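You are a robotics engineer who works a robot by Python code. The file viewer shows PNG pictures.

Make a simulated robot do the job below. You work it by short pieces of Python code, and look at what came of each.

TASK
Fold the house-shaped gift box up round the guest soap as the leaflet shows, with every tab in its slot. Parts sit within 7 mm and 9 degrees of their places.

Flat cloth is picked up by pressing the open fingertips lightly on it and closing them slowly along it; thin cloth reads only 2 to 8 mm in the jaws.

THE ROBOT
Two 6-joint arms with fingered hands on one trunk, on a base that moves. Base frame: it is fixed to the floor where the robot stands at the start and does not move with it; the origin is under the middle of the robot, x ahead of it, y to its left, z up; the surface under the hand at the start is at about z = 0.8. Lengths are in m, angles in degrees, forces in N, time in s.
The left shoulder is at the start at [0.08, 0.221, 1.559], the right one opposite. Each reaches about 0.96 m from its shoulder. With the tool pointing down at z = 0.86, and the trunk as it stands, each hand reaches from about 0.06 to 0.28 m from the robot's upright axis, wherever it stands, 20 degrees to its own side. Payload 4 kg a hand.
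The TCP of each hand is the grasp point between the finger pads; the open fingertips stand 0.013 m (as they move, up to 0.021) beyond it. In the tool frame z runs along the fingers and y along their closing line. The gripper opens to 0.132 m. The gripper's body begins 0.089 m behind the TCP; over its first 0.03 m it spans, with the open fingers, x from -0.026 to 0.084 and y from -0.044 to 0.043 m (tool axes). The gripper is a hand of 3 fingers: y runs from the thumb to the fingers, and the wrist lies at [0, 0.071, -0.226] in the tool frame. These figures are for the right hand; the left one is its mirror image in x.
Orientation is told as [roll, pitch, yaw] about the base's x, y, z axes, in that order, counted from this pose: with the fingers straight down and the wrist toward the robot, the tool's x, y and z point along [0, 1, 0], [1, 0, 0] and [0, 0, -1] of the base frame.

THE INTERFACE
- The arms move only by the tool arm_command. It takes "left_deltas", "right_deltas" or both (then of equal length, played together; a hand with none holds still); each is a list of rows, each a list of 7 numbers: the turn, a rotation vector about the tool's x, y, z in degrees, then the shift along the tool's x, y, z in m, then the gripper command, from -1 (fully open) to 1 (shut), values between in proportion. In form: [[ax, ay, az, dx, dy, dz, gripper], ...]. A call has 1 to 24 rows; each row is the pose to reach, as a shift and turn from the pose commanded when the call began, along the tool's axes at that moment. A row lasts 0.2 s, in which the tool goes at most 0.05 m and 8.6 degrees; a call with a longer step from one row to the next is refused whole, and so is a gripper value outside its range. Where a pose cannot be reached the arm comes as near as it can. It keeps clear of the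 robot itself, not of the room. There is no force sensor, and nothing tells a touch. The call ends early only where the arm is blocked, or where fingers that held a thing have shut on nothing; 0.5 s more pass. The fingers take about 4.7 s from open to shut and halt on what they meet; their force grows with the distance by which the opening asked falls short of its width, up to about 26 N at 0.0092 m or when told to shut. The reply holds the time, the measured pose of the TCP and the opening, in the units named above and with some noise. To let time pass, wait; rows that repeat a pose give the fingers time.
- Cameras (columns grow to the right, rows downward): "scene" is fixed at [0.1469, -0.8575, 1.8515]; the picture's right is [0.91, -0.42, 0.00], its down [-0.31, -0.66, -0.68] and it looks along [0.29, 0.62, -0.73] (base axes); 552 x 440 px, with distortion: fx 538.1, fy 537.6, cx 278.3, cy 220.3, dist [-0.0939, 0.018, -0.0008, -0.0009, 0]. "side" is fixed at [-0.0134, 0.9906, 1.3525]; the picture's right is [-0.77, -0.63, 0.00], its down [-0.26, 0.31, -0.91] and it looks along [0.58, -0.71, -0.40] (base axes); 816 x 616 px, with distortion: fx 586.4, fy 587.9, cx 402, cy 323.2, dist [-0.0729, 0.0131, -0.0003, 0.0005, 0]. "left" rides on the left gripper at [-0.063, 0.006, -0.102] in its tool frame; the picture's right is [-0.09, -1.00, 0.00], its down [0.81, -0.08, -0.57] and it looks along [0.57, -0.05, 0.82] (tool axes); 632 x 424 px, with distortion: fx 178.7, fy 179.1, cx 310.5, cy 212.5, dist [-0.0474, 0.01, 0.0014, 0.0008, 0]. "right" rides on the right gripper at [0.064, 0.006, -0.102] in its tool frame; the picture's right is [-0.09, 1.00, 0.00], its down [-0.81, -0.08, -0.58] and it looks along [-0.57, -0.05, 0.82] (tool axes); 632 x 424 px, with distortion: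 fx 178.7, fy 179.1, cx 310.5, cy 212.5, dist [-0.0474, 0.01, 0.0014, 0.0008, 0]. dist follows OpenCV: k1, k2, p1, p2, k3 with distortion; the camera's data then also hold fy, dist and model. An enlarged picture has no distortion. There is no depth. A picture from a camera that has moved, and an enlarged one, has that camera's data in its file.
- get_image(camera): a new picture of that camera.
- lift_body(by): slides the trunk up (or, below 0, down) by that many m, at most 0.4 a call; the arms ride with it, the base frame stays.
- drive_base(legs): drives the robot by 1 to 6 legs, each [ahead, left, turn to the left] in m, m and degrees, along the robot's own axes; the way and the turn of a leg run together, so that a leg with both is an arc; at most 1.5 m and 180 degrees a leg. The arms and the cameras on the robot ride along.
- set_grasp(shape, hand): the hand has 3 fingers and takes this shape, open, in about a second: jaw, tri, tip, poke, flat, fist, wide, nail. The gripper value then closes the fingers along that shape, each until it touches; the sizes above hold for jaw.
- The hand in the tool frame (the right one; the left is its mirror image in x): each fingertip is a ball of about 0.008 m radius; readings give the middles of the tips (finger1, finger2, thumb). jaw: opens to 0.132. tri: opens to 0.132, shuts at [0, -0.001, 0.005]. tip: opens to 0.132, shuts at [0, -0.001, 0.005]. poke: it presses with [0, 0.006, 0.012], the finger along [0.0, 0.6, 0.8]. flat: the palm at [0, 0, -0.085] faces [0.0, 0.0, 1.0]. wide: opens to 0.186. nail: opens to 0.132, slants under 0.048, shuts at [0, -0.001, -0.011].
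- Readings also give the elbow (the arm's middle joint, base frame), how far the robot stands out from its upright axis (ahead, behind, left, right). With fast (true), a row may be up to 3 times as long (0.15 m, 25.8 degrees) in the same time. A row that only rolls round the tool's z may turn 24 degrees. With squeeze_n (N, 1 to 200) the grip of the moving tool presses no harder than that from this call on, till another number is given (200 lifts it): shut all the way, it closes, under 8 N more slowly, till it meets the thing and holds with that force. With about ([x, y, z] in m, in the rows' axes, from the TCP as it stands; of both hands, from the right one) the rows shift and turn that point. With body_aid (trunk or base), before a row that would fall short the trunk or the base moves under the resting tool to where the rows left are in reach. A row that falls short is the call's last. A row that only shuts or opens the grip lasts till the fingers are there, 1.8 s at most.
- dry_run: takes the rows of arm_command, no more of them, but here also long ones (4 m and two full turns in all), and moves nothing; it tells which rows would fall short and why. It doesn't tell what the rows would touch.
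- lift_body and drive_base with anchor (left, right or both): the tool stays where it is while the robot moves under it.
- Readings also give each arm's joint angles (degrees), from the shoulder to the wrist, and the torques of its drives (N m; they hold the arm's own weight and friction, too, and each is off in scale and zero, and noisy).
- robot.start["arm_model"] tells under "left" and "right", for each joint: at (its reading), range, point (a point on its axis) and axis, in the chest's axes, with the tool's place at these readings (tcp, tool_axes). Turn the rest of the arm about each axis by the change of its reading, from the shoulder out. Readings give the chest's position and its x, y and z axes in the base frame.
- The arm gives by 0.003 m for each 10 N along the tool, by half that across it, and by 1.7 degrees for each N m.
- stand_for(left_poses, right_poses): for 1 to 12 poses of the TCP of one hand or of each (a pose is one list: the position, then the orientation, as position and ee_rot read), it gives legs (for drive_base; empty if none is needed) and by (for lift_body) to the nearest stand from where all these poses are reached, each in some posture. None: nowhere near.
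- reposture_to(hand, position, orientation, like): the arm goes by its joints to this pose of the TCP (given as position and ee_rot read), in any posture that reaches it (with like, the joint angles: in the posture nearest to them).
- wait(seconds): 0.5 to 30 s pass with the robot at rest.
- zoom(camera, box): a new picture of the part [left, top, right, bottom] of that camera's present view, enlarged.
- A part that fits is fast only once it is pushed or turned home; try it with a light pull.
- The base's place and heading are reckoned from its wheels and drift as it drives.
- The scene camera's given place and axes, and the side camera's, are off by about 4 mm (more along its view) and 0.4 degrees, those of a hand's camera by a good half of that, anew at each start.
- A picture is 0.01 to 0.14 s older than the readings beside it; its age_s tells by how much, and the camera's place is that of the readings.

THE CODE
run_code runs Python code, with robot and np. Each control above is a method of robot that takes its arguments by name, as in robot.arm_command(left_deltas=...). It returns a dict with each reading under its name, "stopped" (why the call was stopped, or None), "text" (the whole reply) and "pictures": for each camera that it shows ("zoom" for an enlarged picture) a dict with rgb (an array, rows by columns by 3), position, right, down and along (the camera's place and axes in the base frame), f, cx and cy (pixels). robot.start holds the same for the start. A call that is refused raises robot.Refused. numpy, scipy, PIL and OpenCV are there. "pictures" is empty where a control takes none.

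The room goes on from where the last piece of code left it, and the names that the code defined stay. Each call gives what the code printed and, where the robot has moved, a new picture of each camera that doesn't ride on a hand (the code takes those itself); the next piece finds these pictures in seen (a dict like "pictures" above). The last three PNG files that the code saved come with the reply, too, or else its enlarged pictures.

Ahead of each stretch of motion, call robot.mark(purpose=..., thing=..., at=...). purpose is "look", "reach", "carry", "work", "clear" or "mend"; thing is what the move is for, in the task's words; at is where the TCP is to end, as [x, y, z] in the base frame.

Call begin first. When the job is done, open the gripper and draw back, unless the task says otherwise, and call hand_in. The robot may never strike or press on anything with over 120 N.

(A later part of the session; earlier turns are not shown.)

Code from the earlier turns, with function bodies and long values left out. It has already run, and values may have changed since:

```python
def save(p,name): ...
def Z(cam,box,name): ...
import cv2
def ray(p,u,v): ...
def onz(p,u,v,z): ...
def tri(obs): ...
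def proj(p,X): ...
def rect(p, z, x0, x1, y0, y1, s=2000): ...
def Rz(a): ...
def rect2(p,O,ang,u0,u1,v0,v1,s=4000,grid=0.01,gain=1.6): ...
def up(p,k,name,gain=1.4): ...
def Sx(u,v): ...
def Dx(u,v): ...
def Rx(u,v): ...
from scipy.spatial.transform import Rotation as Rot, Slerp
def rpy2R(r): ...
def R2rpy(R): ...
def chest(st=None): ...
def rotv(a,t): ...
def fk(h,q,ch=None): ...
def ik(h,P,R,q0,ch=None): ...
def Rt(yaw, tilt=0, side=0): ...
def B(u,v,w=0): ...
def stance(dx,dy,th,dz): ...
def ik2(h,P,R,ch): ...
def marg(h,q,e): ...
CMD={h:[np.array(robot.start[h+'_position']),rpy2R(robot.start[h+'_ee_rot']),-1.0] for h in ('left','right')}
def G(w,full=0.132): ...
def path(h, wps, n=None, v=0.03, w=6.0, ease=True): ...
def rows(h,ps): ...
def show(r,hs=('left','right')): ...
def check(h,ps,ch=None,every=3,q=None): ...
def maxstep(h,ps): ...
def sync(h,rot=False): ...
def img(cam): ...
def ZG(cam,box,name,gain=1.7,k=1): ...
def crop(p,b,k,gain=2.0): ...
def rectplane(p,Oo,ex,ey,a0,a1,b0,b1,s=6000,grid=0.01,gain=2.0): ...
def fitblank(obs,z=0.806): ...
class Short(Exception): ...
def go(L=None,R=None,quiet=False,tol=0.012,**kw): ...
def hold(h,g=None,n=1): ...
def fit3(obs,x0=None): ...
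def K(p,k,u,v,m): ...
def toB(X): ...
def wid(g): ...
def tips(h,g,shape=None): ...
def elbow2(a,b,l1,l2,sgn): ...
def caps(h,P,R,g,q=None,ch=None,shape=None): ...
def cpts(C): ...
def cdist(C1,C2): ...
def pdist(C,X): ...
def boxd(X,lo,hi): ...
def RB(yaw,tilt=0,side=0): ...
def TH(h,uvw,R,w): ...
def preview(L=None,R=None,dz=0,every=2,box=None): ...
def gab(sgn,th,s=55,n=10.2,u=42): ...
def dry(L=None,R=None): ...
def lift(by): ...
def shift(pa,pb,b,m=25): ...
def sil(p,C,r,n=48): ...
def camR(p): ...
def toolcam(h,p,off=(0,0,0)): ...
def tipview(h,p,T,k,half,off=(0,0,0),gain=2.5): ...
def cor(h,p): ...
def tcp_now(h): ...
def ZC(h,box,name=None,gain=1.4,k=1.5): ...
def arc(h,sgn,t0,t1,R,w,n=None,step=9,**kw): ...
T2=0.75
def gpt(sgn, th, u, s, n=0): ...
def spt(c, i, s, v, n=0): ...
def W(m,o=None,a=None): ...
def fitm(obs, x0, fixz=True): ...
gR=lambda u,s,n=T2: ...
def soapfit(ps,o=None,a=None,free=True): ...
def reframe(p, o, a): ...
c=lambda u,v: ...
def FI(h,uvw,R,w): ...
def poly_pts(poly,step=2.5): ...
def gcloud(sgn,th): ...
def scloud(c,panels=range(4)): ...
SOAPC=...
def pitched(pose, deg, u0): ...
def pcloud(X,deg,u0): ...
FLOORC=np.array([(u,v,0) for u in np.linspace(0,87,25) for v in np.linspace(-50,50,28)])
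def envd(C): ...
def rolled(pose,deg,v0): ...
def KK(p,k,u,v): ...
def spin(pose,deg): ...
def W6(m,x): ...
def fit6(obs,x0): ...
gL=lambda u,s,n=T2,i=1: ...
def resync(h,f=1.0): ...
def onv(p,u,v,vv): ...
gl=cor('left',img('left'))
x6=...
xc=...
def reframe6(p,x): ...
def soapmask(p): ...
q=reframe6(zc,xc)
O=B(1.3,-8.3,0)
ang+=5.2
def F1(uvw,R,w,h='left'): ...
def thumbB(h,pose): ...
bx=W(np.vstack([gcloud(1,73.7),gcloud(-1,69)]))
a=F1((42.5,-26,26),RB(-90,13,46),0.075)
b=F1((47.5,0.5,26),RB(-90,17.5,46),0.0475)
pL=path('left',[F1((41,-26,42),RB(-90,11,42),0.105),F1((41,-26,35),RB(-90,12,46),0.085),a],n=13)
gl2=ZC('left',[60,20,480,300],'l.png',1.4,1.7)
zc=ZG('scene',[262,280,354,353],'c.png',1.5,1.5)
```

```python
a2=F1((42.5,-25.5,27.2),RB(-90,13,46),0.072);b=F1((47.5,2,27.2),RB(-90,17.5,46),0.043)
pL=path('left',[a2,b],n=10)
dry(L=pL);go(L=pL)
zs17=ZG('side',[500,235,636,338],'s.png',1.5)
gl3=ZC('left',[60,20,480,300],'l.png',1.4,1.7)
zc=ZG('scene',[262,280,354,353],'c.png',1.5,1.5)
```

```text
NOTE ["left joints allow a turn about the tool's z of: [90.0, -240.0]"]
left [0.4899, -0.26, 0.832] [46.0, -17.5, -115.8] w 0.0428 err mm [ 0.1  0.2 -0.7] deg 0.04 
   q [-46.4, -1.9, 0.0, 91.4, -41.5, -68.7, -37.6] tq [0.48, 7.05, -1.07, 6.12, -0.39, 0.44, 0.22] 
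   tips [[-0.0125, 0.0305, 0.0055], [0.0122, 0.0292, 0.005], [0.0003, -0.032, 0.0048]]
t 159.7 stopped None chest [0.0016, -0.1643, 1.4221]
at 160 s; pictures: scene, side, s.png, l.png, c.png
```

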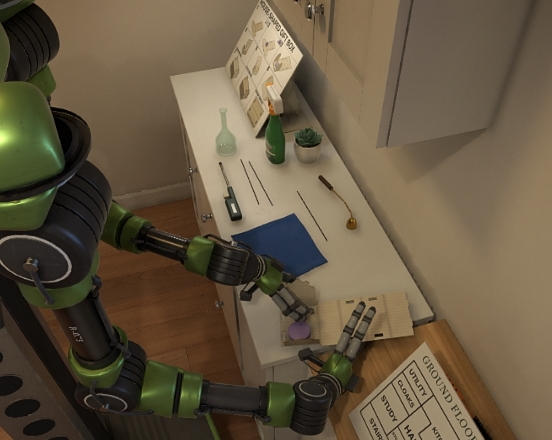

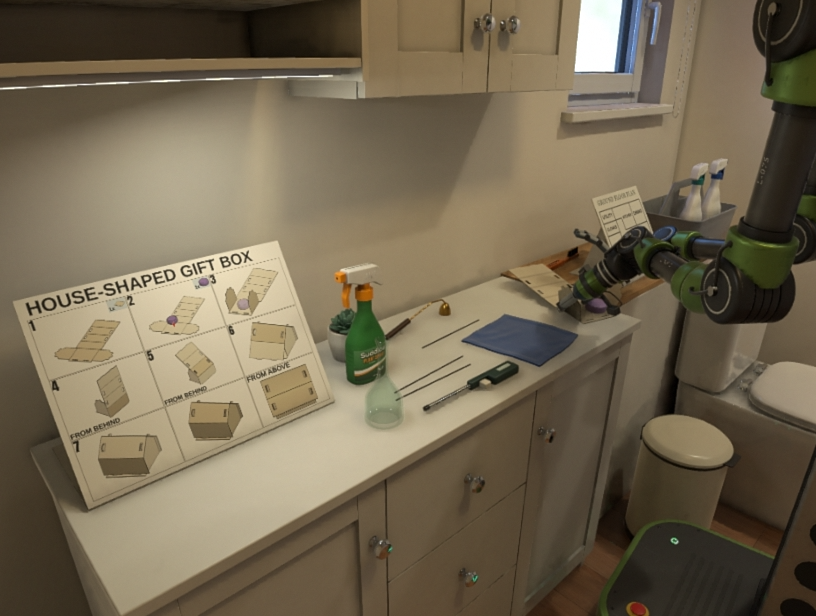

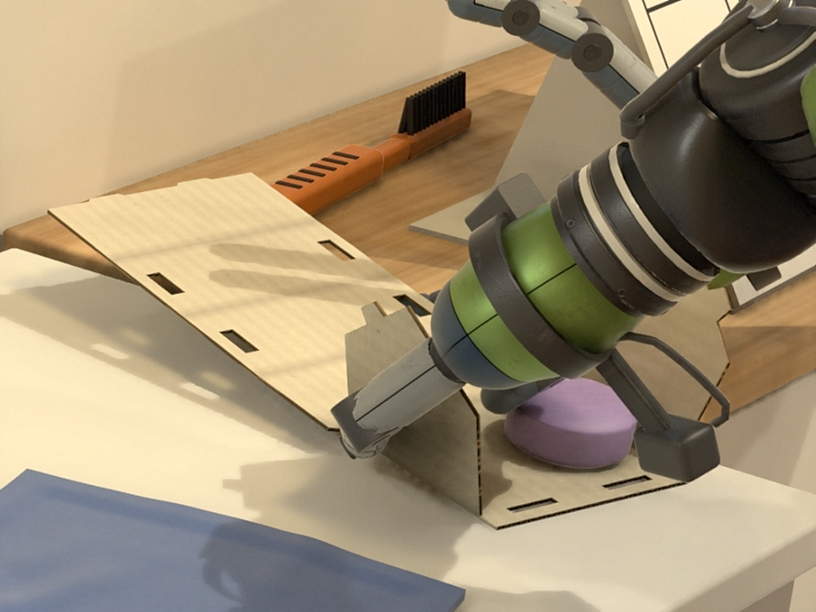

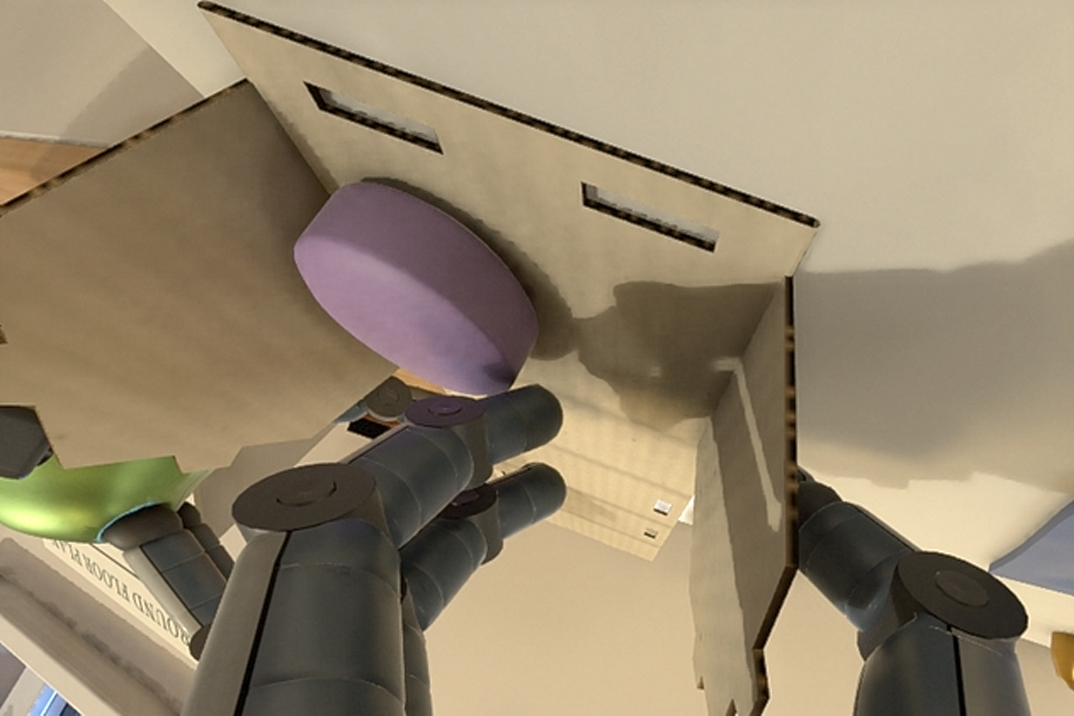

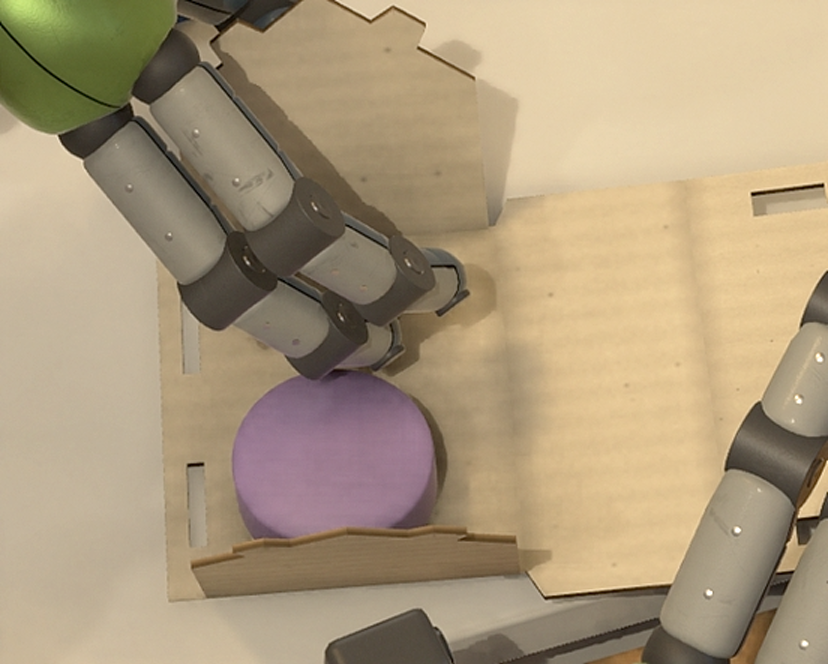

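```python
k=1.7
x6=fit6([K(gl3,k,818,228,(0,50)),K(gl3,k,198,7,(0,-50)),K(gl3,k,714,252,(10,36.7)),K(gl3,k,320,110,(10,-36.7)),K(gl3,k,62,469,gR(47.5,80.5,-T2)),K(gl3,k,662,507,(162.8,47.7)),K(gl3,k,651,533,(214.7,47.7)),K(gl3,k,653,560,(289,57.6)),K(gl3,k,786,567,gL(9.2,48.5,-T2)),K(gl3,k,397,369,(85.8,-49.5))],[67,80])
sf=soapfit([reframe6(gl3,x6)],free=False);print(sf)
xc=fit6([K(zc,1.5,168,600,(0,-50)),K(zc,1.5,507,200,(91,57.6)),K(zc,1.5,544,594,(91,-57.6)),K(zc,1.5,789,201,(162.8,47.7)),K(zc,1.5,191,564,gR(9.2,48.5,0)),K(zc,1.5,344,531,gR(47.5,80.5,0)),K(zc,1.5,474,80,gL(85.8,48.5,-T2))],[67,80])
print('R thumb',thumbB('right',CMD['right']))
```

```text
dO [-3.2 -5.5 -2.1] roll,pitch,yaw [-0.2 -8.2  2.3] par [71.  74.8] res 16.7
(array([ 43.1, -25.2]), np.float64(2.5))
dO [-2.1 -4.8  5.1] roll,pitch,yaw [-0.3 -6.7  2.6] par [68.5 74.8] res 1.9
R thumb [173.9 -49.7   9.5]
at 160 s; pictures: none, as the robot has not moved
```

```python
O=B(-2.8,-5.2,0);ang+=2.4
print('R thumb',thumbB('right',CMD['right']),'L thumb',thumbB('left',CMD['left']))
bx=pcloud(W(np.vstack([gcloud(1,74.8),gcloud(-1,69),scloud([0,0,0,0]),FLOORC,SOAPC+[-4.6,-25.5,0]])),-7.5,0)
Ls=RB(-173,-7.5)
def soappose(u,v,dw,w):
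    c=pcloud(W([u,v,11+dw]),-7.5,0);return (c-Ls@np.array([0,.0005,.0045]),Ls,G(w) if w else 1.0)
P0,R0,g0=CMD['left']
pL=path('left',[(P0+Rz(ang)@[-.016,.012,.030],RB(-94,14,40),G(0.055)),(B(20,36,98),RB(-115,6,26),G(0.062)),(B(32,-5,102),RB(-155,-4,8),G(0.064)),soappose(43,-22,50,0.064),soappose(43,-23,26,0.064)],n=20)
preview(L=pL,every=1,box=bx)
preview(L=[soappose(43,-23,0,0.064),soappose(43,-24,0,0.043),soappose(47.5,0,3,0.043),soappose(47.5,0,0,0.06)],every=1,box=pcloud(W(np.vstack([gcloud(1,74.8),gcloud(-1,69)])),-7.5,0))
```

```text
R thumb [174.7 -51.8   9.5] L thumb [60.7 64.3 18.2]
0 L[ 92. -41. -69. -39.] e0 R[ 86.  56. -58. -81.] e0 LR(91, fingp, cam) L((13.0), thumb, counter) R((2.0), thumb, ledge) sign36 boxL((1.7), fing) boxR((0.5), thumb)
1 L[ 94. -40. -71. -42.] e0 R[ 86.  56. -58. -81.] e0 LR(95, fingp, cam) L((19.6), thumb, counter) R((2.0), thumb, ledge) sign36 boxL((5.8), thumb) boxR((0.5), thumb)
2 L[ 97. -39. -73. -46.] e0 R[ 86.  56. -58. -81.] e0 LR(101, fingm, cam) L((30.2), thumb, counter) R((2.0), thumb, ledge) sign36 boxL((9.9), thumb) boxR((0.5), thumb)
3 L[100. -38. -76. -52.] e0 R[ 86.  56. -58. -81.] e0 LR(102, fingm, cam) L((42.5), thumb, counter) R((2.0), thumb, ledge) sign36 boxL((10.6), thumb) boxR((0.5), thumb)
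4 L[103. -37. -78. -62.] e0 R[ 86.  56. -58. -81.] e0 LR(99, fing, cam) L((56.1), thumb, counter) R((2.0), thumb, ledge) sign36 boxL((4.8), thumb) boxR((0.5), thumb)
5 L[105. -35. -80. -70.] e0 R[ 86.  56. -58. -81.] e0 LR(95, fing, cam) L((68.6), thumb, counter) R((2.0), thumb, ledge) sign36 boxL((-1.7), thumb) boxR((0.5), thumb)
6 L[106. -34. -81. -79.] e0 R[ 86.  56. -58. -81.] e0 LR(93, fing, cam) L((78.1), thumb, counter) R((2.0), thumb, ledge) sign36 boxL((-5.1), thumb) boxR((0.5), thumb)
7 L[107. -33. -82. -87.] e0 R[ 86.  56. -58. -81.] e0 LR(92, fing, cam) L((82.9), thumb, counter) R((2.0), thumb, ledge) sign36 boxL((-0.9), thumb) boxR((0.5), thumb)
8 L[106. -32. -80. -93.] e0 R[ 86.  56. -58. -81.] e0 LR(91, fing, cam) L((85.3), fing, counter) R((2.0), thumb, ledge) sign36 boxL((3.9), thumb) boxR((0.5), thumb)
9 L[ 106.  -32.  -79. -100.] e0 R[ 86.  56. -58. -81.] e0 LR(88, fing, cam) L((85.2), fing, counter) R((2.0), thumb, ledge) sign36 boxL((11.2), thumb) boxR((0.5), thumb)
10 L[ 105.  -32.  -77. -106.] e0 R[ 86.  56. -58. -81.] e0 LR(83, fing, cam) L((85.2), fing, counter) R((2.0), thumb, ledge) sign36 boxL((19.5), thumb) boxR((0.5), thumb)
11 L[ 103.  -31.  -76. -112.] e0 R[ 86.  56. -58. -81.] e0 LR(79, fing, cam) L((85.2), fing, counter) R((2.0), thumb, ledge) sign36 boxL((28.0), thumb) boxR((0.5), thumb)
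12 L[ 102.  -30.  -75. -119.] e0 R[ 86.  56. -58. -81.] e0 LR(75, fing, cam) L((85.3), fing, counter) R((2.0), thumb, ledge) sign36 boxL((38.3), thumb) boxR((0.5), thumb)
13 L[ 101.  -29.  -74. -125.] e0 R[ 86.  56. -58. -81.] e0 LR(72, fing, cam) L((85.5), fing, counter) R((2.0), thumb, ledge) sign36 boxL((45.5), fing) boxR((0.5), thumb)
14 L[ 100.  -28.  -72. -131.] e0 R[ 86.  56. -58. -81.] e0 LR(69, fing, cam) L((84.1), fing, counter) R((2.0), thumb, ledge) sign36 boxL((42.2), fing) boxR((0.5), thumb)
15 L[  98.  -28.  -69. -135.] e0 R[ 86.  56. -58. -81.] e0 LR(67, fing, cam) L((74.6), fing, counter) R((2.0), thumb, ledge) sign36 boxL((35.0), fing) boxR((0.5), thumb)
16 L[  96.  -28.  -65. -139.] e0 R[ 86.  56. -58. -81.] e0 LR(67, fing, cam) L((61.2), fing, counter) R((2.0), thumb, ledge) sign36 boxL((28.5), fing) boxR((0.5), thumb)
17 L[  93.  -28.  -62. -141.] e0 R[ 86.  56. -58. -81.] e0 LR(66, thumbp, fingm) L((48.4), fing, counter) R((2.0), thumb, ledge) sign36 boxL((21.9), fing) boxR((0.5), thumb)
18 L[  91.  -29.  -60. -140.] e0 R[ 86.  56. -58. -81.] e0 LR(68, fingm, cam) L((34.6), fing, counter) R((2.0), thumb, ledge) sign36 boxL((16.6), fing) boxR((0.5), thumb)
19 L[  90.  -29.  -59. -139.] e0 R[ 86.  56. -58. -81.] e0 LR(68, fingm, cam) L((29.6), fing, counter) R((2.0), thumb, ledge) sign36 boxL((14.8), fing) boxR((0.5), thumb)
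0 L[  85.  -30.  -55. -137.] e0 R[ 86.  56. -58. -81.] e0 LR(58, body, cam) L((3.9), fing, counter) R((2.0), thumb, ledge) sign36 boxL((5.7), fing) boxR((21.1), cam)
1 L[  85.  -30.  -55. -137.] e0 R[ 86.  56. -58. -81.] e0 LR(57, body, cam) L((5.2), fing, counter) R((2.0), thumb, ledge) sign36 boxL((5.4), fing) boxR((21.1), cam)
2 L[  87.  -28.  -55. -141.] e0 R[ 86.  56. -58. -81.] e0 LR(77, body, fingm) L((8.8), fing, counter) R((2.0), thumb, ledge) sign36 boxL((28.8), fing) boxR((21.1), cam)
3 L[  86.  -28.  -54. -140.] e0 R[ 86.  56. -58. -81.] e0 LR(77, body, fingm) L((4.7), fing, counter) R((2.0), thumb, ledge) sign36 boxL((26.8), fing) boxR((21.1), cam)
at 160 s; pictures: none, as the robot has not moved
```

```python
pL=path('left',[(P0+Rz(ang)@[-.020,.012,.030],RB(-94,14,40),G(0.055)),(B(2,38,104),RB(-112,6,26),G(0.062)),(B(22,-2,108),RB(-150,-4,8),G(0.064)),soappose(43,-22,50,0.064),soappose(43,-23,26,0.064)],n=19)
d=[pdist(caps('left',*p_),bx)[0] for p_ in pL];print(np.array(d),maxstep('left',pL))
assert min(d[1:])>4
robot.mark(purpose='mend',thing='guest soap',at=soappose(43,-23,0,0.064)[0].tolist())
dry(L=pL);go(L=pL)
gl3=ZC('left',[150,60,470,290],'l.png',1.4,1.7)
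zs17=ZG('side',[510,235,646,338],'s.png',1.5)
```

```text
[ 1.9  6.3 10.3  9.3  1.9  6.4 14.1 13.  12.8 17.6 27.4 39.1 48.4 45.9 37.  29.5 22.7 16.8 14.8] (np.float64(0.02054010314325581), np.float64(7.278407584174018))
Traceback (most recent call last):
  File "code80", line 3, in <module>
    assert min(d[1:])>4
           ^^^^^^^^^^^^
AssertionError
at 160 s; pictures: none, as the robot has not moved
```

```python
pL=path('left',[(P0+Rz(ang)@[-.022,.015,.030],RB(-94,14,40),G(0.055)),(B(-4,44,104),RB(-112,6,26),G(0.062)),(B(22,-2,108),RB(-150,-4,8),G(0.064)),soappose(43,-22,50,0.064),soappose(43,-23,26,0.064)],n=19)
d=[pdist(caps('left',*p_),bx)[0] for p_ in pL];print(np.array(d),maxstep('left',pL))
assert min(d[1:])>4
robot.mark(purpose='mend',thing='guest soap',at=soappose(43,-23,0,0.064)[0].tolist())
dry(L=pL);go(L=pL)
gl3=ZC('left',[150,60,470,290],'l.png',1.4,1.7)
zs17=ZG('side',[510,235,646,338],'s.png',1.5)
```

```text
[ 2.   7.1 12.3 12.7  6.8  9.7 16.9 17.9 14.3 16.2 25.5 38.2 48.3 45.7 36.8 29.5 22.7 16.8 14.8] (np.float64(0.02128706771141404), np.float64(7.278407584174018))
NOTE ["left joints allow a turn about the tool's z of: [20.0, -100.0]"]
left [0.4481, -0.3082, 0.8497] [0.0, 7.5, 163.8] w 0.0625 err mm [-0.5 -0.8  0.1] deg 0.16 
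   q [-51.3, 7.9, 0.0, 90.2, -29.2, -59.7, -139.0] tq [-0.1, 7.99, -1.07, 5.86, -0.45, 0.62, 0.13] 
   tips [[-0.013, 0.0388, 0.0052], [0.012, 0.0388, 0.0057], [0.0, -0.0401, 0.0036]]
t 164.0 stopped None chest [0.0032, -0.1639, 1.4214]
at 164 s; pictures: scene, side, l.png, s.png
```

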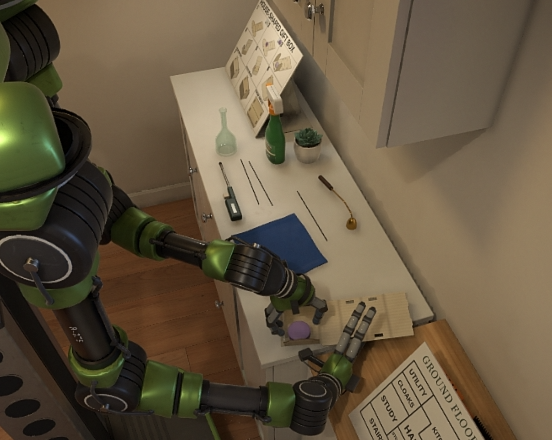

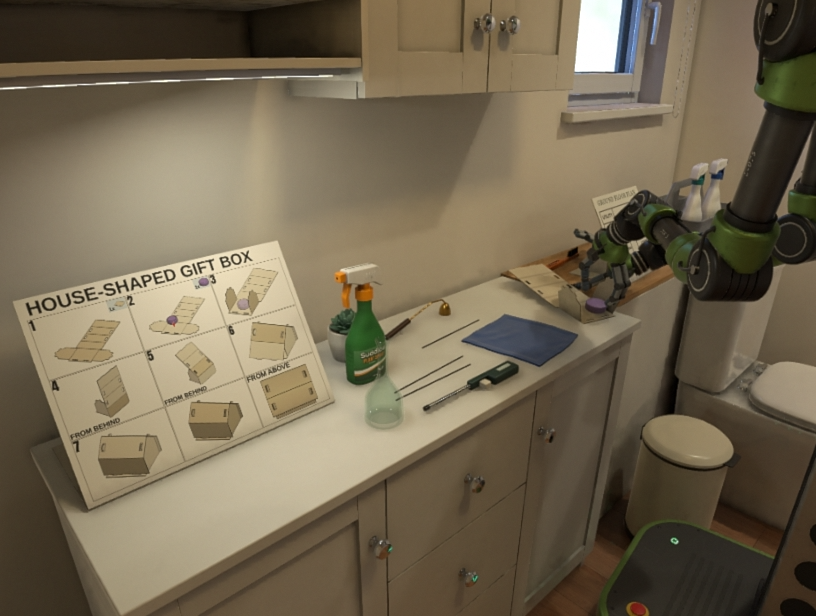

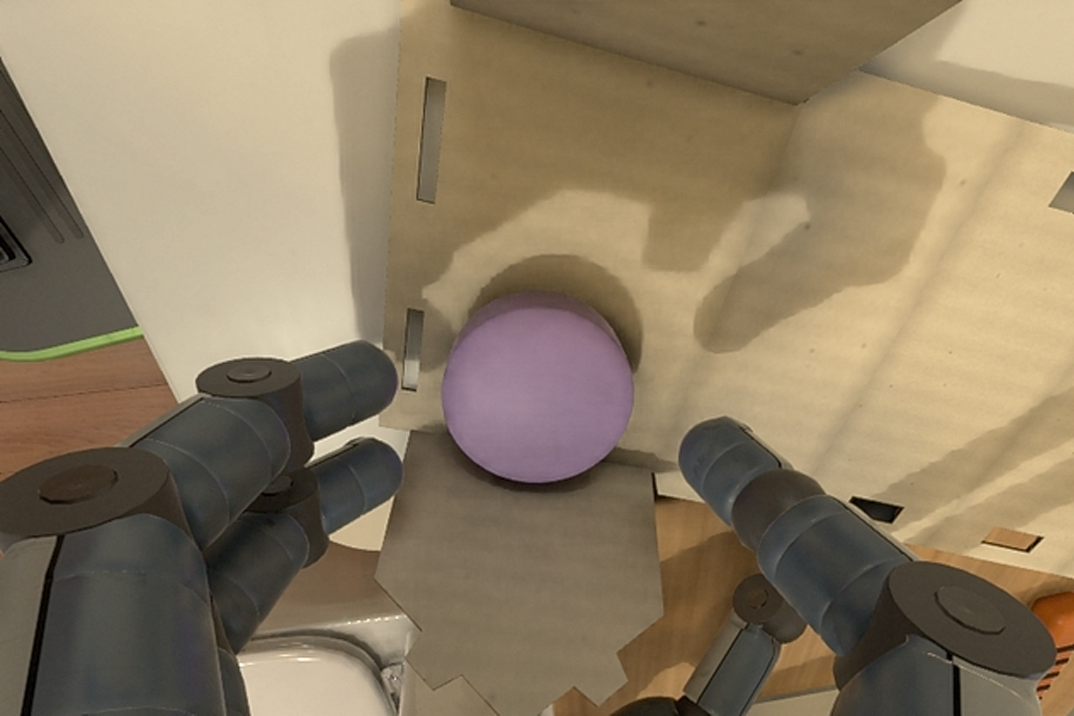

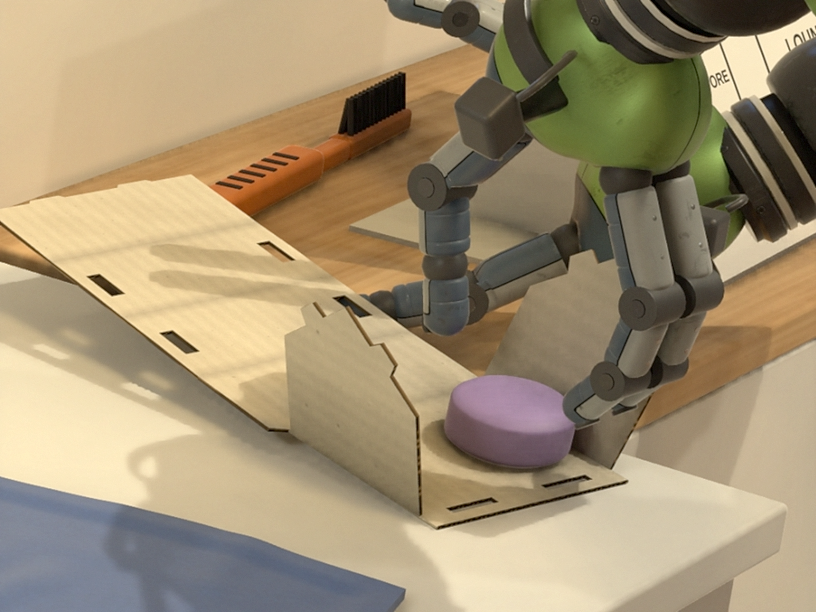

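```python
x6=fit6([K(gl3,k,380,425,(0,-50)),K(gl3,k,432,140,(7.75,25.8)),K(gl3,k,412,350,(7.75,-24.3)),K(gl3,k,797,103,(85.8,49.3)),K(gl3,k,859,70,(91,57.6)),K(gl3,k,660,494,(91,-57.6)),K(gl3,k,877,509,(162.8,-47.7)),K(gl3,k,1013,540,(214.7,-47.7)),K(gl3,k,375,578,gR(9.2,48.5,-T2)),K(gl3,k,663,610,gR(85.8,48.5,-T2))],[67])
sf=soapfit([reframe6(gl3,x6)],free=False);print(sf)
def soappose(u,v,dw,w):
    c=W6([u,v,11+dw],x6);return (c-Ls@np.array([0,.0005,.0045]),Ls,G(w) if w else 1.0)
su,sv=sf[0]
t=soappose(su,sv+1.5,0,0.06);print((t[0]-CMD['left'][0])@Ls*1000)
assert abs(su-43)<3 and abs(sv+25.5)<3 and np.abs(x6[:3]).max()<4
pL=path('left',[t],n=5)+[(t[0],t[1],1.0)]*2
dry(L=pL);go(L=pL,squeeze_n=10)
gl4=ZC('left',[150,60,470,290],'l.png',1.4,1.7)
```

```text
dO [ 0.8 -0.7  0.4] roll,pitch,yaw [ 1.7 -7.9  0.1] par [71.7] res 5.9
(array([ 42.3, -25.2]), np.float64(3.7))
[ 2.0206 -0.141  26.158 ]
NOTE ["left joints allow a turn about the tool's z of: [20.0, -110.0]"]
left [0.4511, -0.3097, 0.8253] [0.0, 7.5, 163.8] w 0.0436 err mm [-0.4  0.6  1.6] deg 0.16 
   q [-51.1, 8.5, 0.0, 85.1, -30.5, -55.7, -136.6] tq [0.32, 9.57, -1.21, 6.12, -0.36, 0.52, 0.08] 
   tips [[-0.0119, 0.03, 0.0052], [0.0115, 0.0297, 0.0048], [-0.0006, -0.0301, 0.0046]]
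t 166.6 stopped None chest [0.0032, -0.1638, 1.4213]
at 167 s; pictures: scene, side, l.png
```

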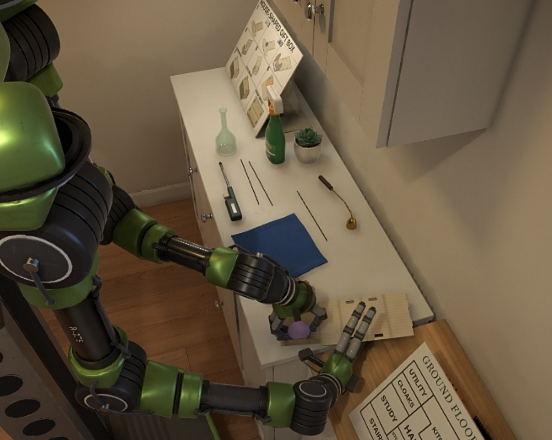

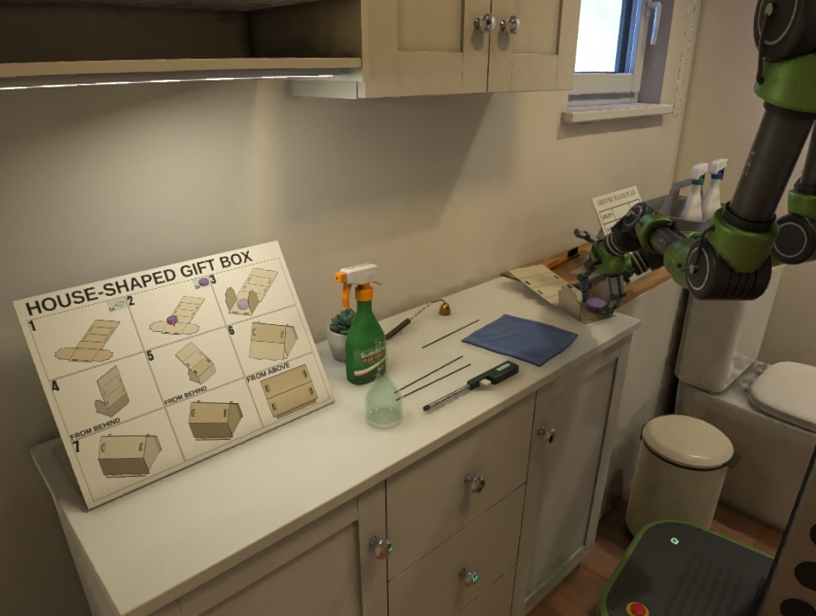

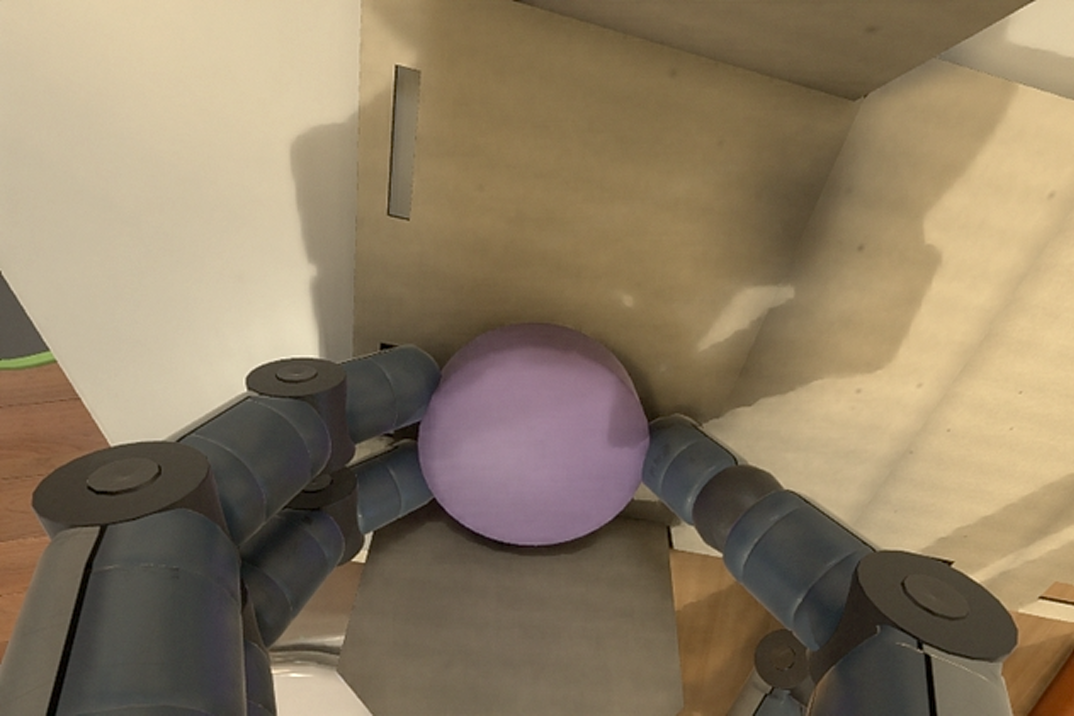

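```python
Lf=RB(-173,0)
flat=(B(48.2,-0.3,10.4)-Lf@np.array([0,.0005,.0045]),Lf,1.0)
pL=path('left',[soappose(su+0.5,sv+3,2.5,0),soappose(47.5,0,2.0,0),flat],n=9)
dry(L=pL);go(L=pL)
gl4=ZC('left',[150,60,470,290],'l.png',1.4,1.7)
zs17=ZG('side',[510,235,646,338],'s.png',1.5)
g1=cor('right',img('right'));up(g1,1.5,'r.png',1.5)
```

```text
NOTE ["left joints allow a turn about the tool's z of: [20.0, -120.0]"]
left [0.4687, -0.2922, 0.8192] [0.1, 0.4, 163.6] w 0.0434 err mm [ 0.8 -1.3  1.5] deg 0.41 
   q [-46.1, 11.6, 0.0, 81.9, -22.0, -58.9, -144.7] tq [1.07, 7.88, -0.77, 4.23, -0.01, -0.05, 0.1] 
   tips [[-0.0119, 0.03, 0.0052], [0.0115, 0.0297, 0.0048], [-0.0006, -0.0301, 0.0046]]
t 168.8 stopped None chest [0.0031, -0.1638, 1.4214]
at 169 s; pictures: scene, side, l.png, s.png, r.png
```

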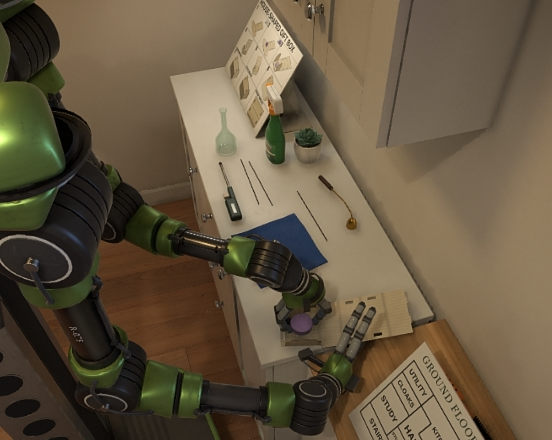

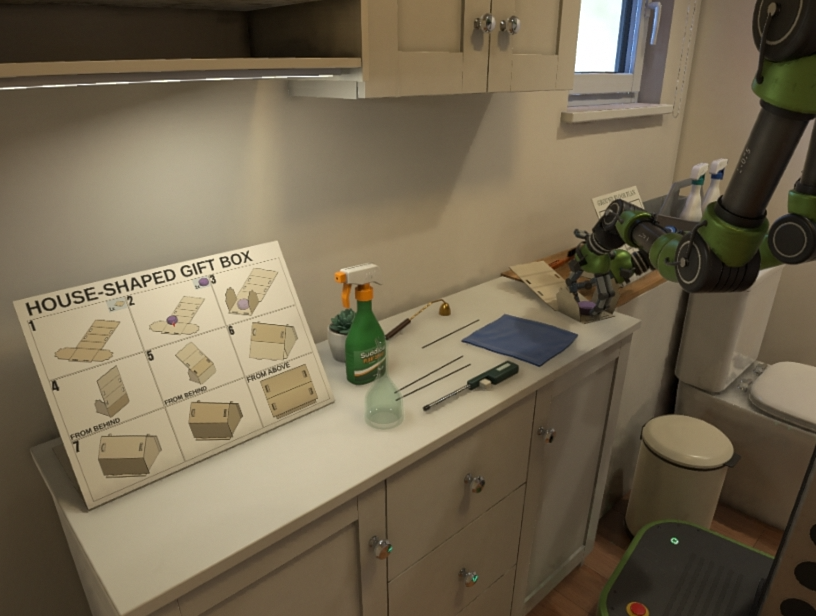

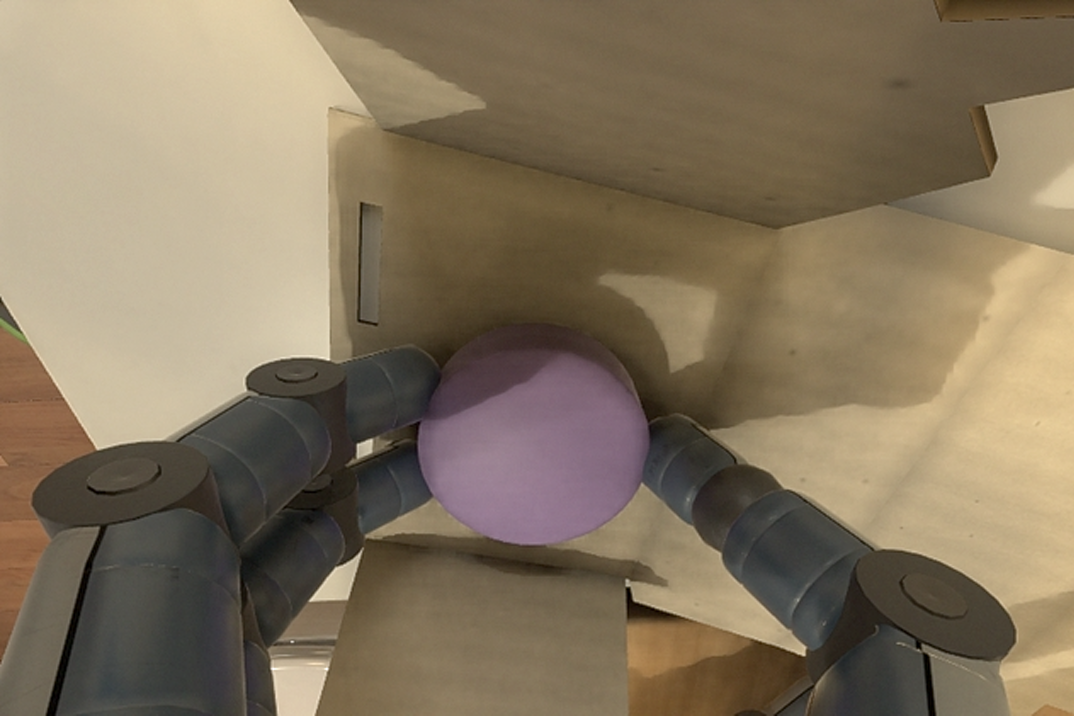

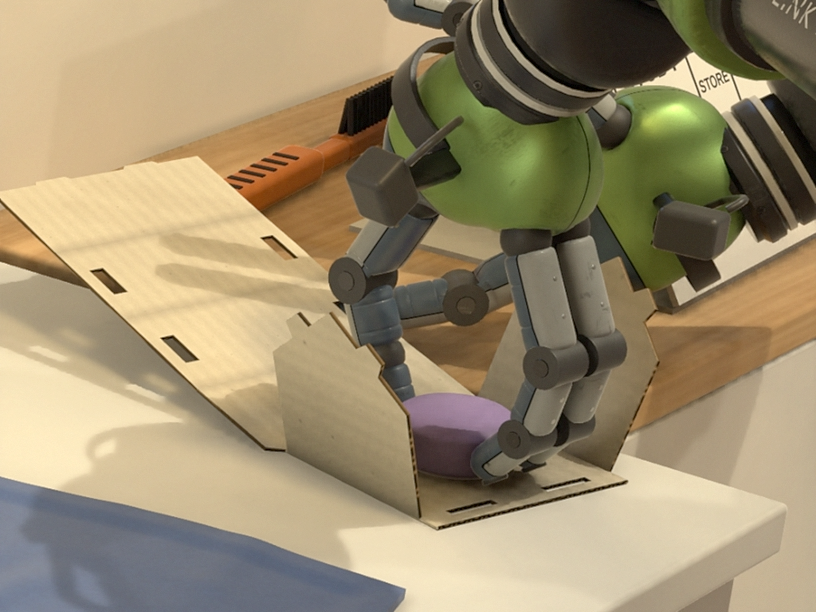

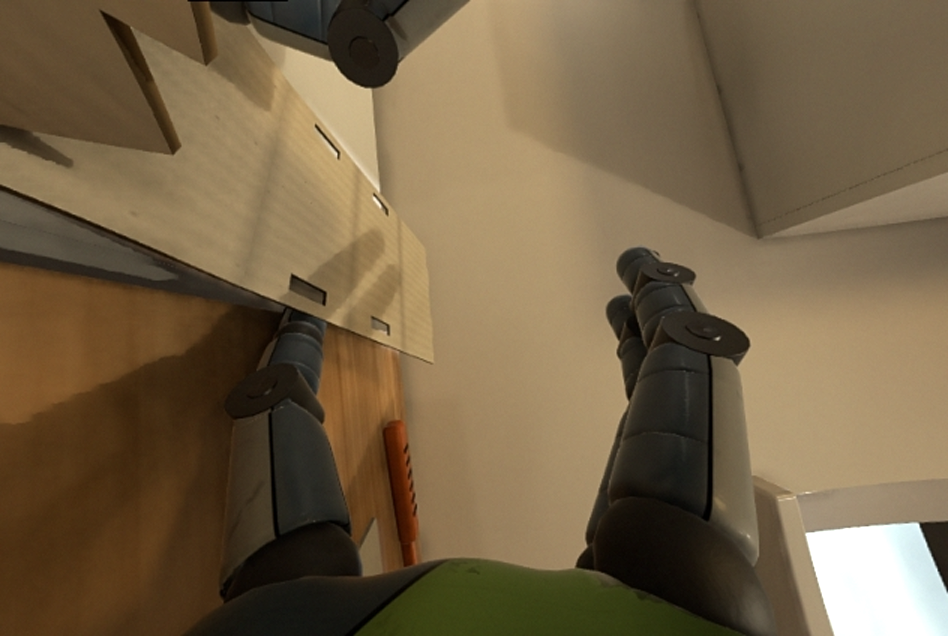

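```python
x=fitm([K(gl4,k,329,108,(0,50)),K(gl4,k,370,264,(7.75,25.5)),K(gl4,k,384,130,(9.2,49.4)),K(gl4,k,776,229,(85.8,49.4)),K(gl4,k,366,539,(9.2,-49.5)),K(gl4,k,625,579,(85.8,-49.5))],[])
print(soapfit([gl4],x[:3]/1000,x[3],free=False),soapfit([gl4],x[:3]/1000,x[3]))
sp=lambda i,s,v,n=-T2:(lambda c:spt(list(c)+[0]*(4-len(c)),i,s,v,n))
xr=fitm([K(g1,1.5,308,290,sp(1,26,-47.7)),K(g1,1.5,380,325,sp(2,26,-47.7)),K(g1,1.5,327,141,sp(1,26,47.7)),K(g1,1.5,380,203,sp(2,26,47.7)),K(g1,1.5,433,362,sp(3,48.7,-57.6)),K(g1,1.5,425,252,sp(3,48.7,57.6)),K(g1,1.5,172,153,gpt(-1,69,85.8,48.5,T2))],[14])
print(thumbB('right',CMD['right']),toB(tcp_now('right')+CMD['right'][1]@np.array([0,-.075,.004])))
```

```text
dO [ 1.8  0.4 -1.1] ang -23.55 par [] res 1.5
(array([48.1, -4.7]), np.float64(7.4)) (array([ 49.3, -10.3,  28.2,   6.7]), np.float64(2.2))
dO [-0.5 -0.9 -0.6] ang -23.54 par [15.4] res 2.2
[174.7 -51.8   9.5] [174.4291 -53.2     10.0899]
at 169 s; pictures: none, as the robot has not moved
```

```python
q=reframe(gl4,x[:3]/1000,x[3])
pts=[toB(onz(q,(u+.5)/k-.5,(v+.5)/k-.5,O[2]+w_/1000)).round(1) for u,v,w_ in [(535,323,1.5),(535,545,18.5),(419,440,17),(650,440,17)]];print(pts,(pts[0][1]+pts[1][1])/2,(pts[2][0]+pts[3][0])/2)
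O=B(0.7,-0.2,0);ang=-23.55
Lh2=RB(-90,0,54)
holdL=F1((41,-9,19.4+8-4.5),Lh2,0.012)
def peg(c,s,v,R,n=9.3,i=1): return TH('right',spt(list(c)+[0]*(4-len(c)),i,s,v,n),R,0.132)
keys=[((20,0),40,-36,RB(62,97)),((35,3),39,-36,RB(68,102)),((55,10),37,-36,RB(76,108)),((75,16),35,-36,RB(83,110)),((90,17),34,-36,RB(87,110)),((90,28),33,-33,RB(90,100)),((90,38),32,-28,RB(90,88)),((90,50),31,-28,RB(90,85))]
gb=W(np.vstack([gcloud(1,74.8),gcloud(-1,69)]))
for c,s,v,R_ in keys:
    pose=peg(c,s,v,R_);C=caps('right',*pose);S=W(scloud(list(c)+[0,0]));CL=caps('left',*holdL)
    print(c,thumbB('right',pose),'thumb-strip',pdist(C[:1],S)[0],'rest-strip',pdist(C[1:],S),'gab',pdist(C,gb),'L-strip',pdist(CL,S))
print('L gab',pdist(CL,gb))
preview([holdL]*len(keys),[peg(*k_) for k_ in keys],every=1)
```

```text
[array([42.9, 21.4,  1.5]), array([ 53.1, -25.5,  18.5]), array([23.3, -3.1, 17. ]), array([70.9,  7.3, 17. ])] -2.0500000000000007 47.1
(20, 0) [174.6 -36.   21.2] thumb-strip -7.7 rest-strip (np.float64(18.1), 'thumbp') gab (np.float64(20.4), 'cam') L-strip (np.float64(43.2), 'fing')
(35, 3) [164.3 -36.   44.5] thumb-strip -7.6 rest-strip (np.float64(20.5), 'thumbp') gab (np.float64(40.3), 'cam') L-strip (np.float64(43.2), 'fing')
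(55, 10) [139.6 -36.   69.6] thumb-strip -5.3 rest-strip (np.float64(21.9), 'thumbp') gab (np.float64(42.8), 'thumbp') L-strip (np.float64(42.4), 'fing')
(75, 16) [108.6 -36.   82.5] thumb-strip -2.3 rest-strip (np.float64(23.0), 'thumbp') gab (np.float64(27.4), 'thumb') L-strip (np.float64(33.5), 'fing')
(90, 17) [ 86.  -36.   84.3] thumb-strip -0.4 rest-strip (np.float64(24.0), 'thumbp') gab (np.float64(15.5), 'thumb') L-strip (np.float64(23.4), 'fing')
(90, 28) [ 79.7 -33.   82.6] thumb-strip 0.4 rest-strip (np.float64(22.5), 'thumbp') gab (np.float64(17.7), 'thumb') L-strip (np.float64(22.9), 'fing')
(90, 38) [ 74.6 -28.   80. ] thumb-strip 0.5 rest-strip (np.float64(20.6), 'thumbp') gab (np.float64(22.8), 'thumb') L-strip (np.float64(20.8), 'fing')
(90, 50) [ 69.2 -28.   76.1] thumb-strip 0.5 rest-strip (np.float64(23.9), 'thumbp') gab (np.float64(20.5), 'thumb') L-strip (np.float64(10.2), 'body')
L gab (np.float64(8.3), 'thumbp')
0 L[ 82. -64. -81. -23.] e0 R[ 85.  58. -63. -85.] e0 LR(53, wrist, elb) L((15.9), fing, counter) R((14.4), thumb, counter) sign34
1 L[ 82. -64. -81. -23.] e0 R[ 83.  64. -70. -92.] e0 LR(58, wrist, elb) L((15.9), fing, counter) R((37.1), thumb, counter) sign31
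2 L[ 82. -64. -81. -23.] e0 R[ 82.  69. -81. -98.] e0 LR(64, wrist, elb) L((15.9), fing, counter) R((51.2), body, ledge) sign35
3 L[ 82. -64. -81. -23.] e0 R[  82.   70.  -89. -101.] e0 LR(55, fing, thumb) L((15.9), fing, counter) R((59.4), body, ledge) sign48
4 L[ 82. -64. -81. -23.] e0 R[  83.   69.  -93. -102.] e0 LR(40, fingm, thumb) L((15.9), fing, counter) R((61.1), body, ledge) sign59
5 L[ 82. -64. -81. -23.] e0 R[ 91.  59. -95. -96.] e0 LR(33, fingm, thumb) L((15.9), fing, counter) R((75.1), thumb, counter) sign69
6 L[ 82. -64. -81. -23.] e0 R[101.  48. -95. -87.] e0 LR(27, fingm, thumb) L((15.9), fing, counter) R((72.5), thumb, counter) sign89
7 L[ 82. -64. -81. -23.] e0 R[103.  45. -95. -86.] e0 LR(20, fingm, thumb) L((15.9), fing, counter) R((68.6), thumb, counter) sign96
at 169 s; pictures: none, as the robot has not moved
```

```python
fc=toB(CMD['left'][0]+CMD['left'][1]@np.array([0,.030,.005]));print('fingers now',fc.round(1))
CMD['left'][2]=G(0.0434)
fu,fv=fc[0]-4.0,fc[1]-0.5
wl=[FI('left',(fu,fv,8.0),RB(-173,-3),0.053),FI('left',(fu,fv,7.5),RB(-173,-25),0.053),FI('left',(fu,fv,7.5),RB(-173,-40),0.038),FI('left',(fu,fv,4.5),RB(-173,-48),0.022)]
pL=[(CMD['left'][0],CMD['left'][1],1.0)]*4+path('left',wl,n=14)
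pR=path('right',[TH('right',(191,-36,16),RB(58,96),0.132)],n=4);pR+=[pR[-1]]*14
bx=W(np.vstack([gcloud(1,74.8),gcloud(-1,69),SOAPC+[0,-1.5,0]]))
preview(pL,pR,every=1,box=bx)
```

```text
fingers now [18.2 -3.6  9.9]
0 L[  82.  -21.  -59. -145.] e0 R[ 86.  56. -58. -81.] e0 LR(66, body, fingm) L((2.9), fing, counter) R((3.2), thumb, ledge) sign36 boxL((-8.2), thumb) boxR((17.7), cam)
1 L[  82.  -21.  -59. -145.] e0 R[ 86.  56. -58. -81.] e0 LR(67, body, fingm) L((2.9), fing, counter) R((5.5), thumb, ledge) sign34 boxL((-8.2), thumb) boxR((15.8), cam)
2 L[  82.  -21.  -59. -145.] e0 R[ 85.  56. -58. -81.] e0 LR(66, body, cam) L((2.9), fing, counter) R((8.3), thumb, ledge) sign32 boxL((-8.2), thumb) boxR((15.3), cam)
3 L[  82.  -21.  -59. -145.] e0 R[ 84.  57. -58. -81.] e0 LR(64, body, cam) L((2.9), fing, counter) R((10.1), thumb, ledge) sign31 boxL((-8.2), thumb) boxR((15.3), cam)
4 L[  82.  -22.  -59. -145.] e0 R[ 84.  57. -58. -81.] e0 LR(64, body, cam) L((2.7), fing, counter) R((10.1), thumb, ledge) sign31 boxL((-1.9), thumb) boxR((15.3), cam)
5 L[  82.  -22.  -58. -144.] e0 R[ 84.  57. -58. -81.] e0 LR(64, body, cam) L((2.1), fing, counter) R((10.1), thumb, ledge) sign31 boxL((-0.4), fing) boxR((15.3), cam)
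6 L[  83.  -24.  -57. -144.] e0 R[ 84.  57. -58. -81.] e0 LR(64, body, cam) L((1.2), fing, counter) R((10.1), thumb, ledge) sign31 boxL((1.9), fing) boxR((15.3), cam)
7 L[  85.  -29.  -53. -140.] e0 R[ 84.  57. -58. -81.] e0 LR(64, body, cam) L((-0.6), fing, counter) R((10.1), thumb, ledge) sign31 boxL((2.2), thumb) boxR((15.3), cam)
8 L[  87.  -35.  -49. -134.] e0 R[ 84.  57. -58. -81.] e0 LR(67, body, cam) L((-0.1), fing, counter) R((10.1), thumb, ledge) sign31 boxL((2.2), fing) boxR((15.3), cam)
9 L[  89.  -43.  -46. -127.] e0 R[ 84.  57. -58. -81.] e0 LR(71, body, cam) L((0.9), fing, counter) R((10.1), thumb, ledge) sign31 boxL((2.1), fing) boxR((15.3), cam)
10 L[  90.  -53.  -42. -119.] e0 R[ 84.  57. -58. -81.] e0 LR(75, body, cam) L((0.5), fing, counter) R((10.1), thumb, ledge) sign31 boxL((2.2), fing) boxR((15.3), cam)
11 L[  89.  -64.  -41. -109.] e0 R[ 84.  57. -58. -81.] e0 LR(77, thumbp, cam) L((0.3), fing, counter) R((10.1), thumb, ledge) sign31 boxL((1.8), fing) boxR((15.3), cam)
12 L[ 88. -76. -40. -97.] e0 R[ 84.  57. -58. -81.] e0 LR(77, thumbp, cam) L((0.4), fing, counter) R((10.1), thumb, ledge) sign31 boxL((2.4), fing) boxR((15.3), cam)
13 L[ 87. -86. -41. -88.] e0 R[ 84.  57. -58. -81.] e0 LR(78, thumbp, cam) L((0.7), fing, counter) R((10.1), thumb, ledge) sign31 boxL((2.4), fing) boxR((15.3), cam)
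14 L[ 85. -92. -42. -82.] e0 R[ 84.  57. -58. -81.] e0 LR(79, thumbp, cam) L((0.3), fing, counter) R((10.1), thumb, ledge) sign31 boxL((2.7), fing) boxR((15.3), cam)
15 L[ 84. -97. -44. -76.] e0 R[ 84.  57. -58. -81.] e0 LR(80, thumbp, cam) L((-1.0), fing, counter) R((10.1), thumb, ledge) sign31 boxL((2.7), fing) boxR((15.3), cam)
16 L[  82. -100.  -45.  -73.] e0 R[ 84.  57. -58. -81.] e0 LR(81, thumbp, cam) L((-2.1), fing, counter) R((10.1), thumb, ledge) sign31 boxL((2.3), fing) boxR((15.3), cam)
17 L[  82. -101.  -45.  -72.] e0 R[ 84.  57. -58. -81.] e0 LR(81, thumbp, cam) L((-2.5), fing, counter) R((10.1), thumb, ledge) sign31 boxL((2.2), fing) boxR((15.3), cam)
at 169 s; pictures: none, as the robot has not moved
```

```python
wl=[FI('left',(fu,fv,9.5),RB(-173,-1),0.053),FI('left',(fu-3,fv,14),RB(-173,-20),0.056),FI('left',(fu-3,fv,14),RB(-173,-42),0.038),FI('left',(fu-2,fv,11.5),RB(-173,-48),0.028),FI('left',(fu-0.5,fv,4.5),RB(-173,-48),0.028)]
pL=[(CMD['left'][0],CMD['left'][1],1.0)]*4+path('left',wl[:-1],n=12)
pL+=[FI('left',(fu-2+1.5*f,fv,11.5-7*f),RB(-173,-48),0.028) for f in (.4,.8,1)]
pR=path('right',[TH('right',(191,-37,9.5),RB(59,96),0.132)],n=4);pR+=[pR[-1]]*(len(pL)-4)
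print(envd(caps('right',*pR[-1])),maxstep('left',pL))
robot.mark(purpose='work',thing='gift box, hold the floor down',at=pL[-1][0].tolist())
dry(pL,pR);go(pL,pR)
gl4=ZC('left',[150,60,470,290],'l.png',1.4,1.7)
zs17=ZG('side',[510,235,646,338],'s.png',1.5)
g1=cor('right',img('right'));up(g1,1.5,'r.png',1.5)
```

```text
((np.float64(3.8), 'thumb', 'ledge'), ('sign', np.float64(26.3), 'neck')) (np.float64(0.007576895248599017), np.float64(6.4544340463458205))
NOTE ["left joints allow a turn about the tool's z of: [40.0, -300.0]", "right joints allow a turn about the tool's z of: [280.0, -50.0]"]
left [0.4446, -0.2848, 0.829] [-0.1, 48.1, 163.5] w 0.0274 err mm [-0.8 -0.5  2. ] deg 0.17 
   q [-60.8, -6.1, 0.0, 82.7, -100.9, -45.2, -72.8] tq [0.15, 4.13, -0.74, 5.28, -0.21, -0.07, 0.13] 
   tips [[-0.0118, 0.02, 0.005], [0.0121, 0.0217, 0.0047], [-0.0007, -0.0229, 0.0046]]
right [0.5743, -0.3895, 0.8879] [177.1, -84.1, -141.9] w 0.1306 err mm [-0.3 -0.6  1.9] deg 0.39 
   q [24.9, -4.5, 0.0, 82.3, 57.4, -58.6, -83.3] tq [-0.05, 6.79, -1.36, 7.98, 0.79, -0.08, 0.08] 
   tips [[0.0122, 0.0741, 0.005], [-0.0118, 0.0736, 0.0057], [0.0, -0.0754, 0.0036]]
t 173.2 stopped None chest [0.0021, -0.164, 1.4204]
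at 173 s; pictures: scene, side, l.png, s.png, r.png
```

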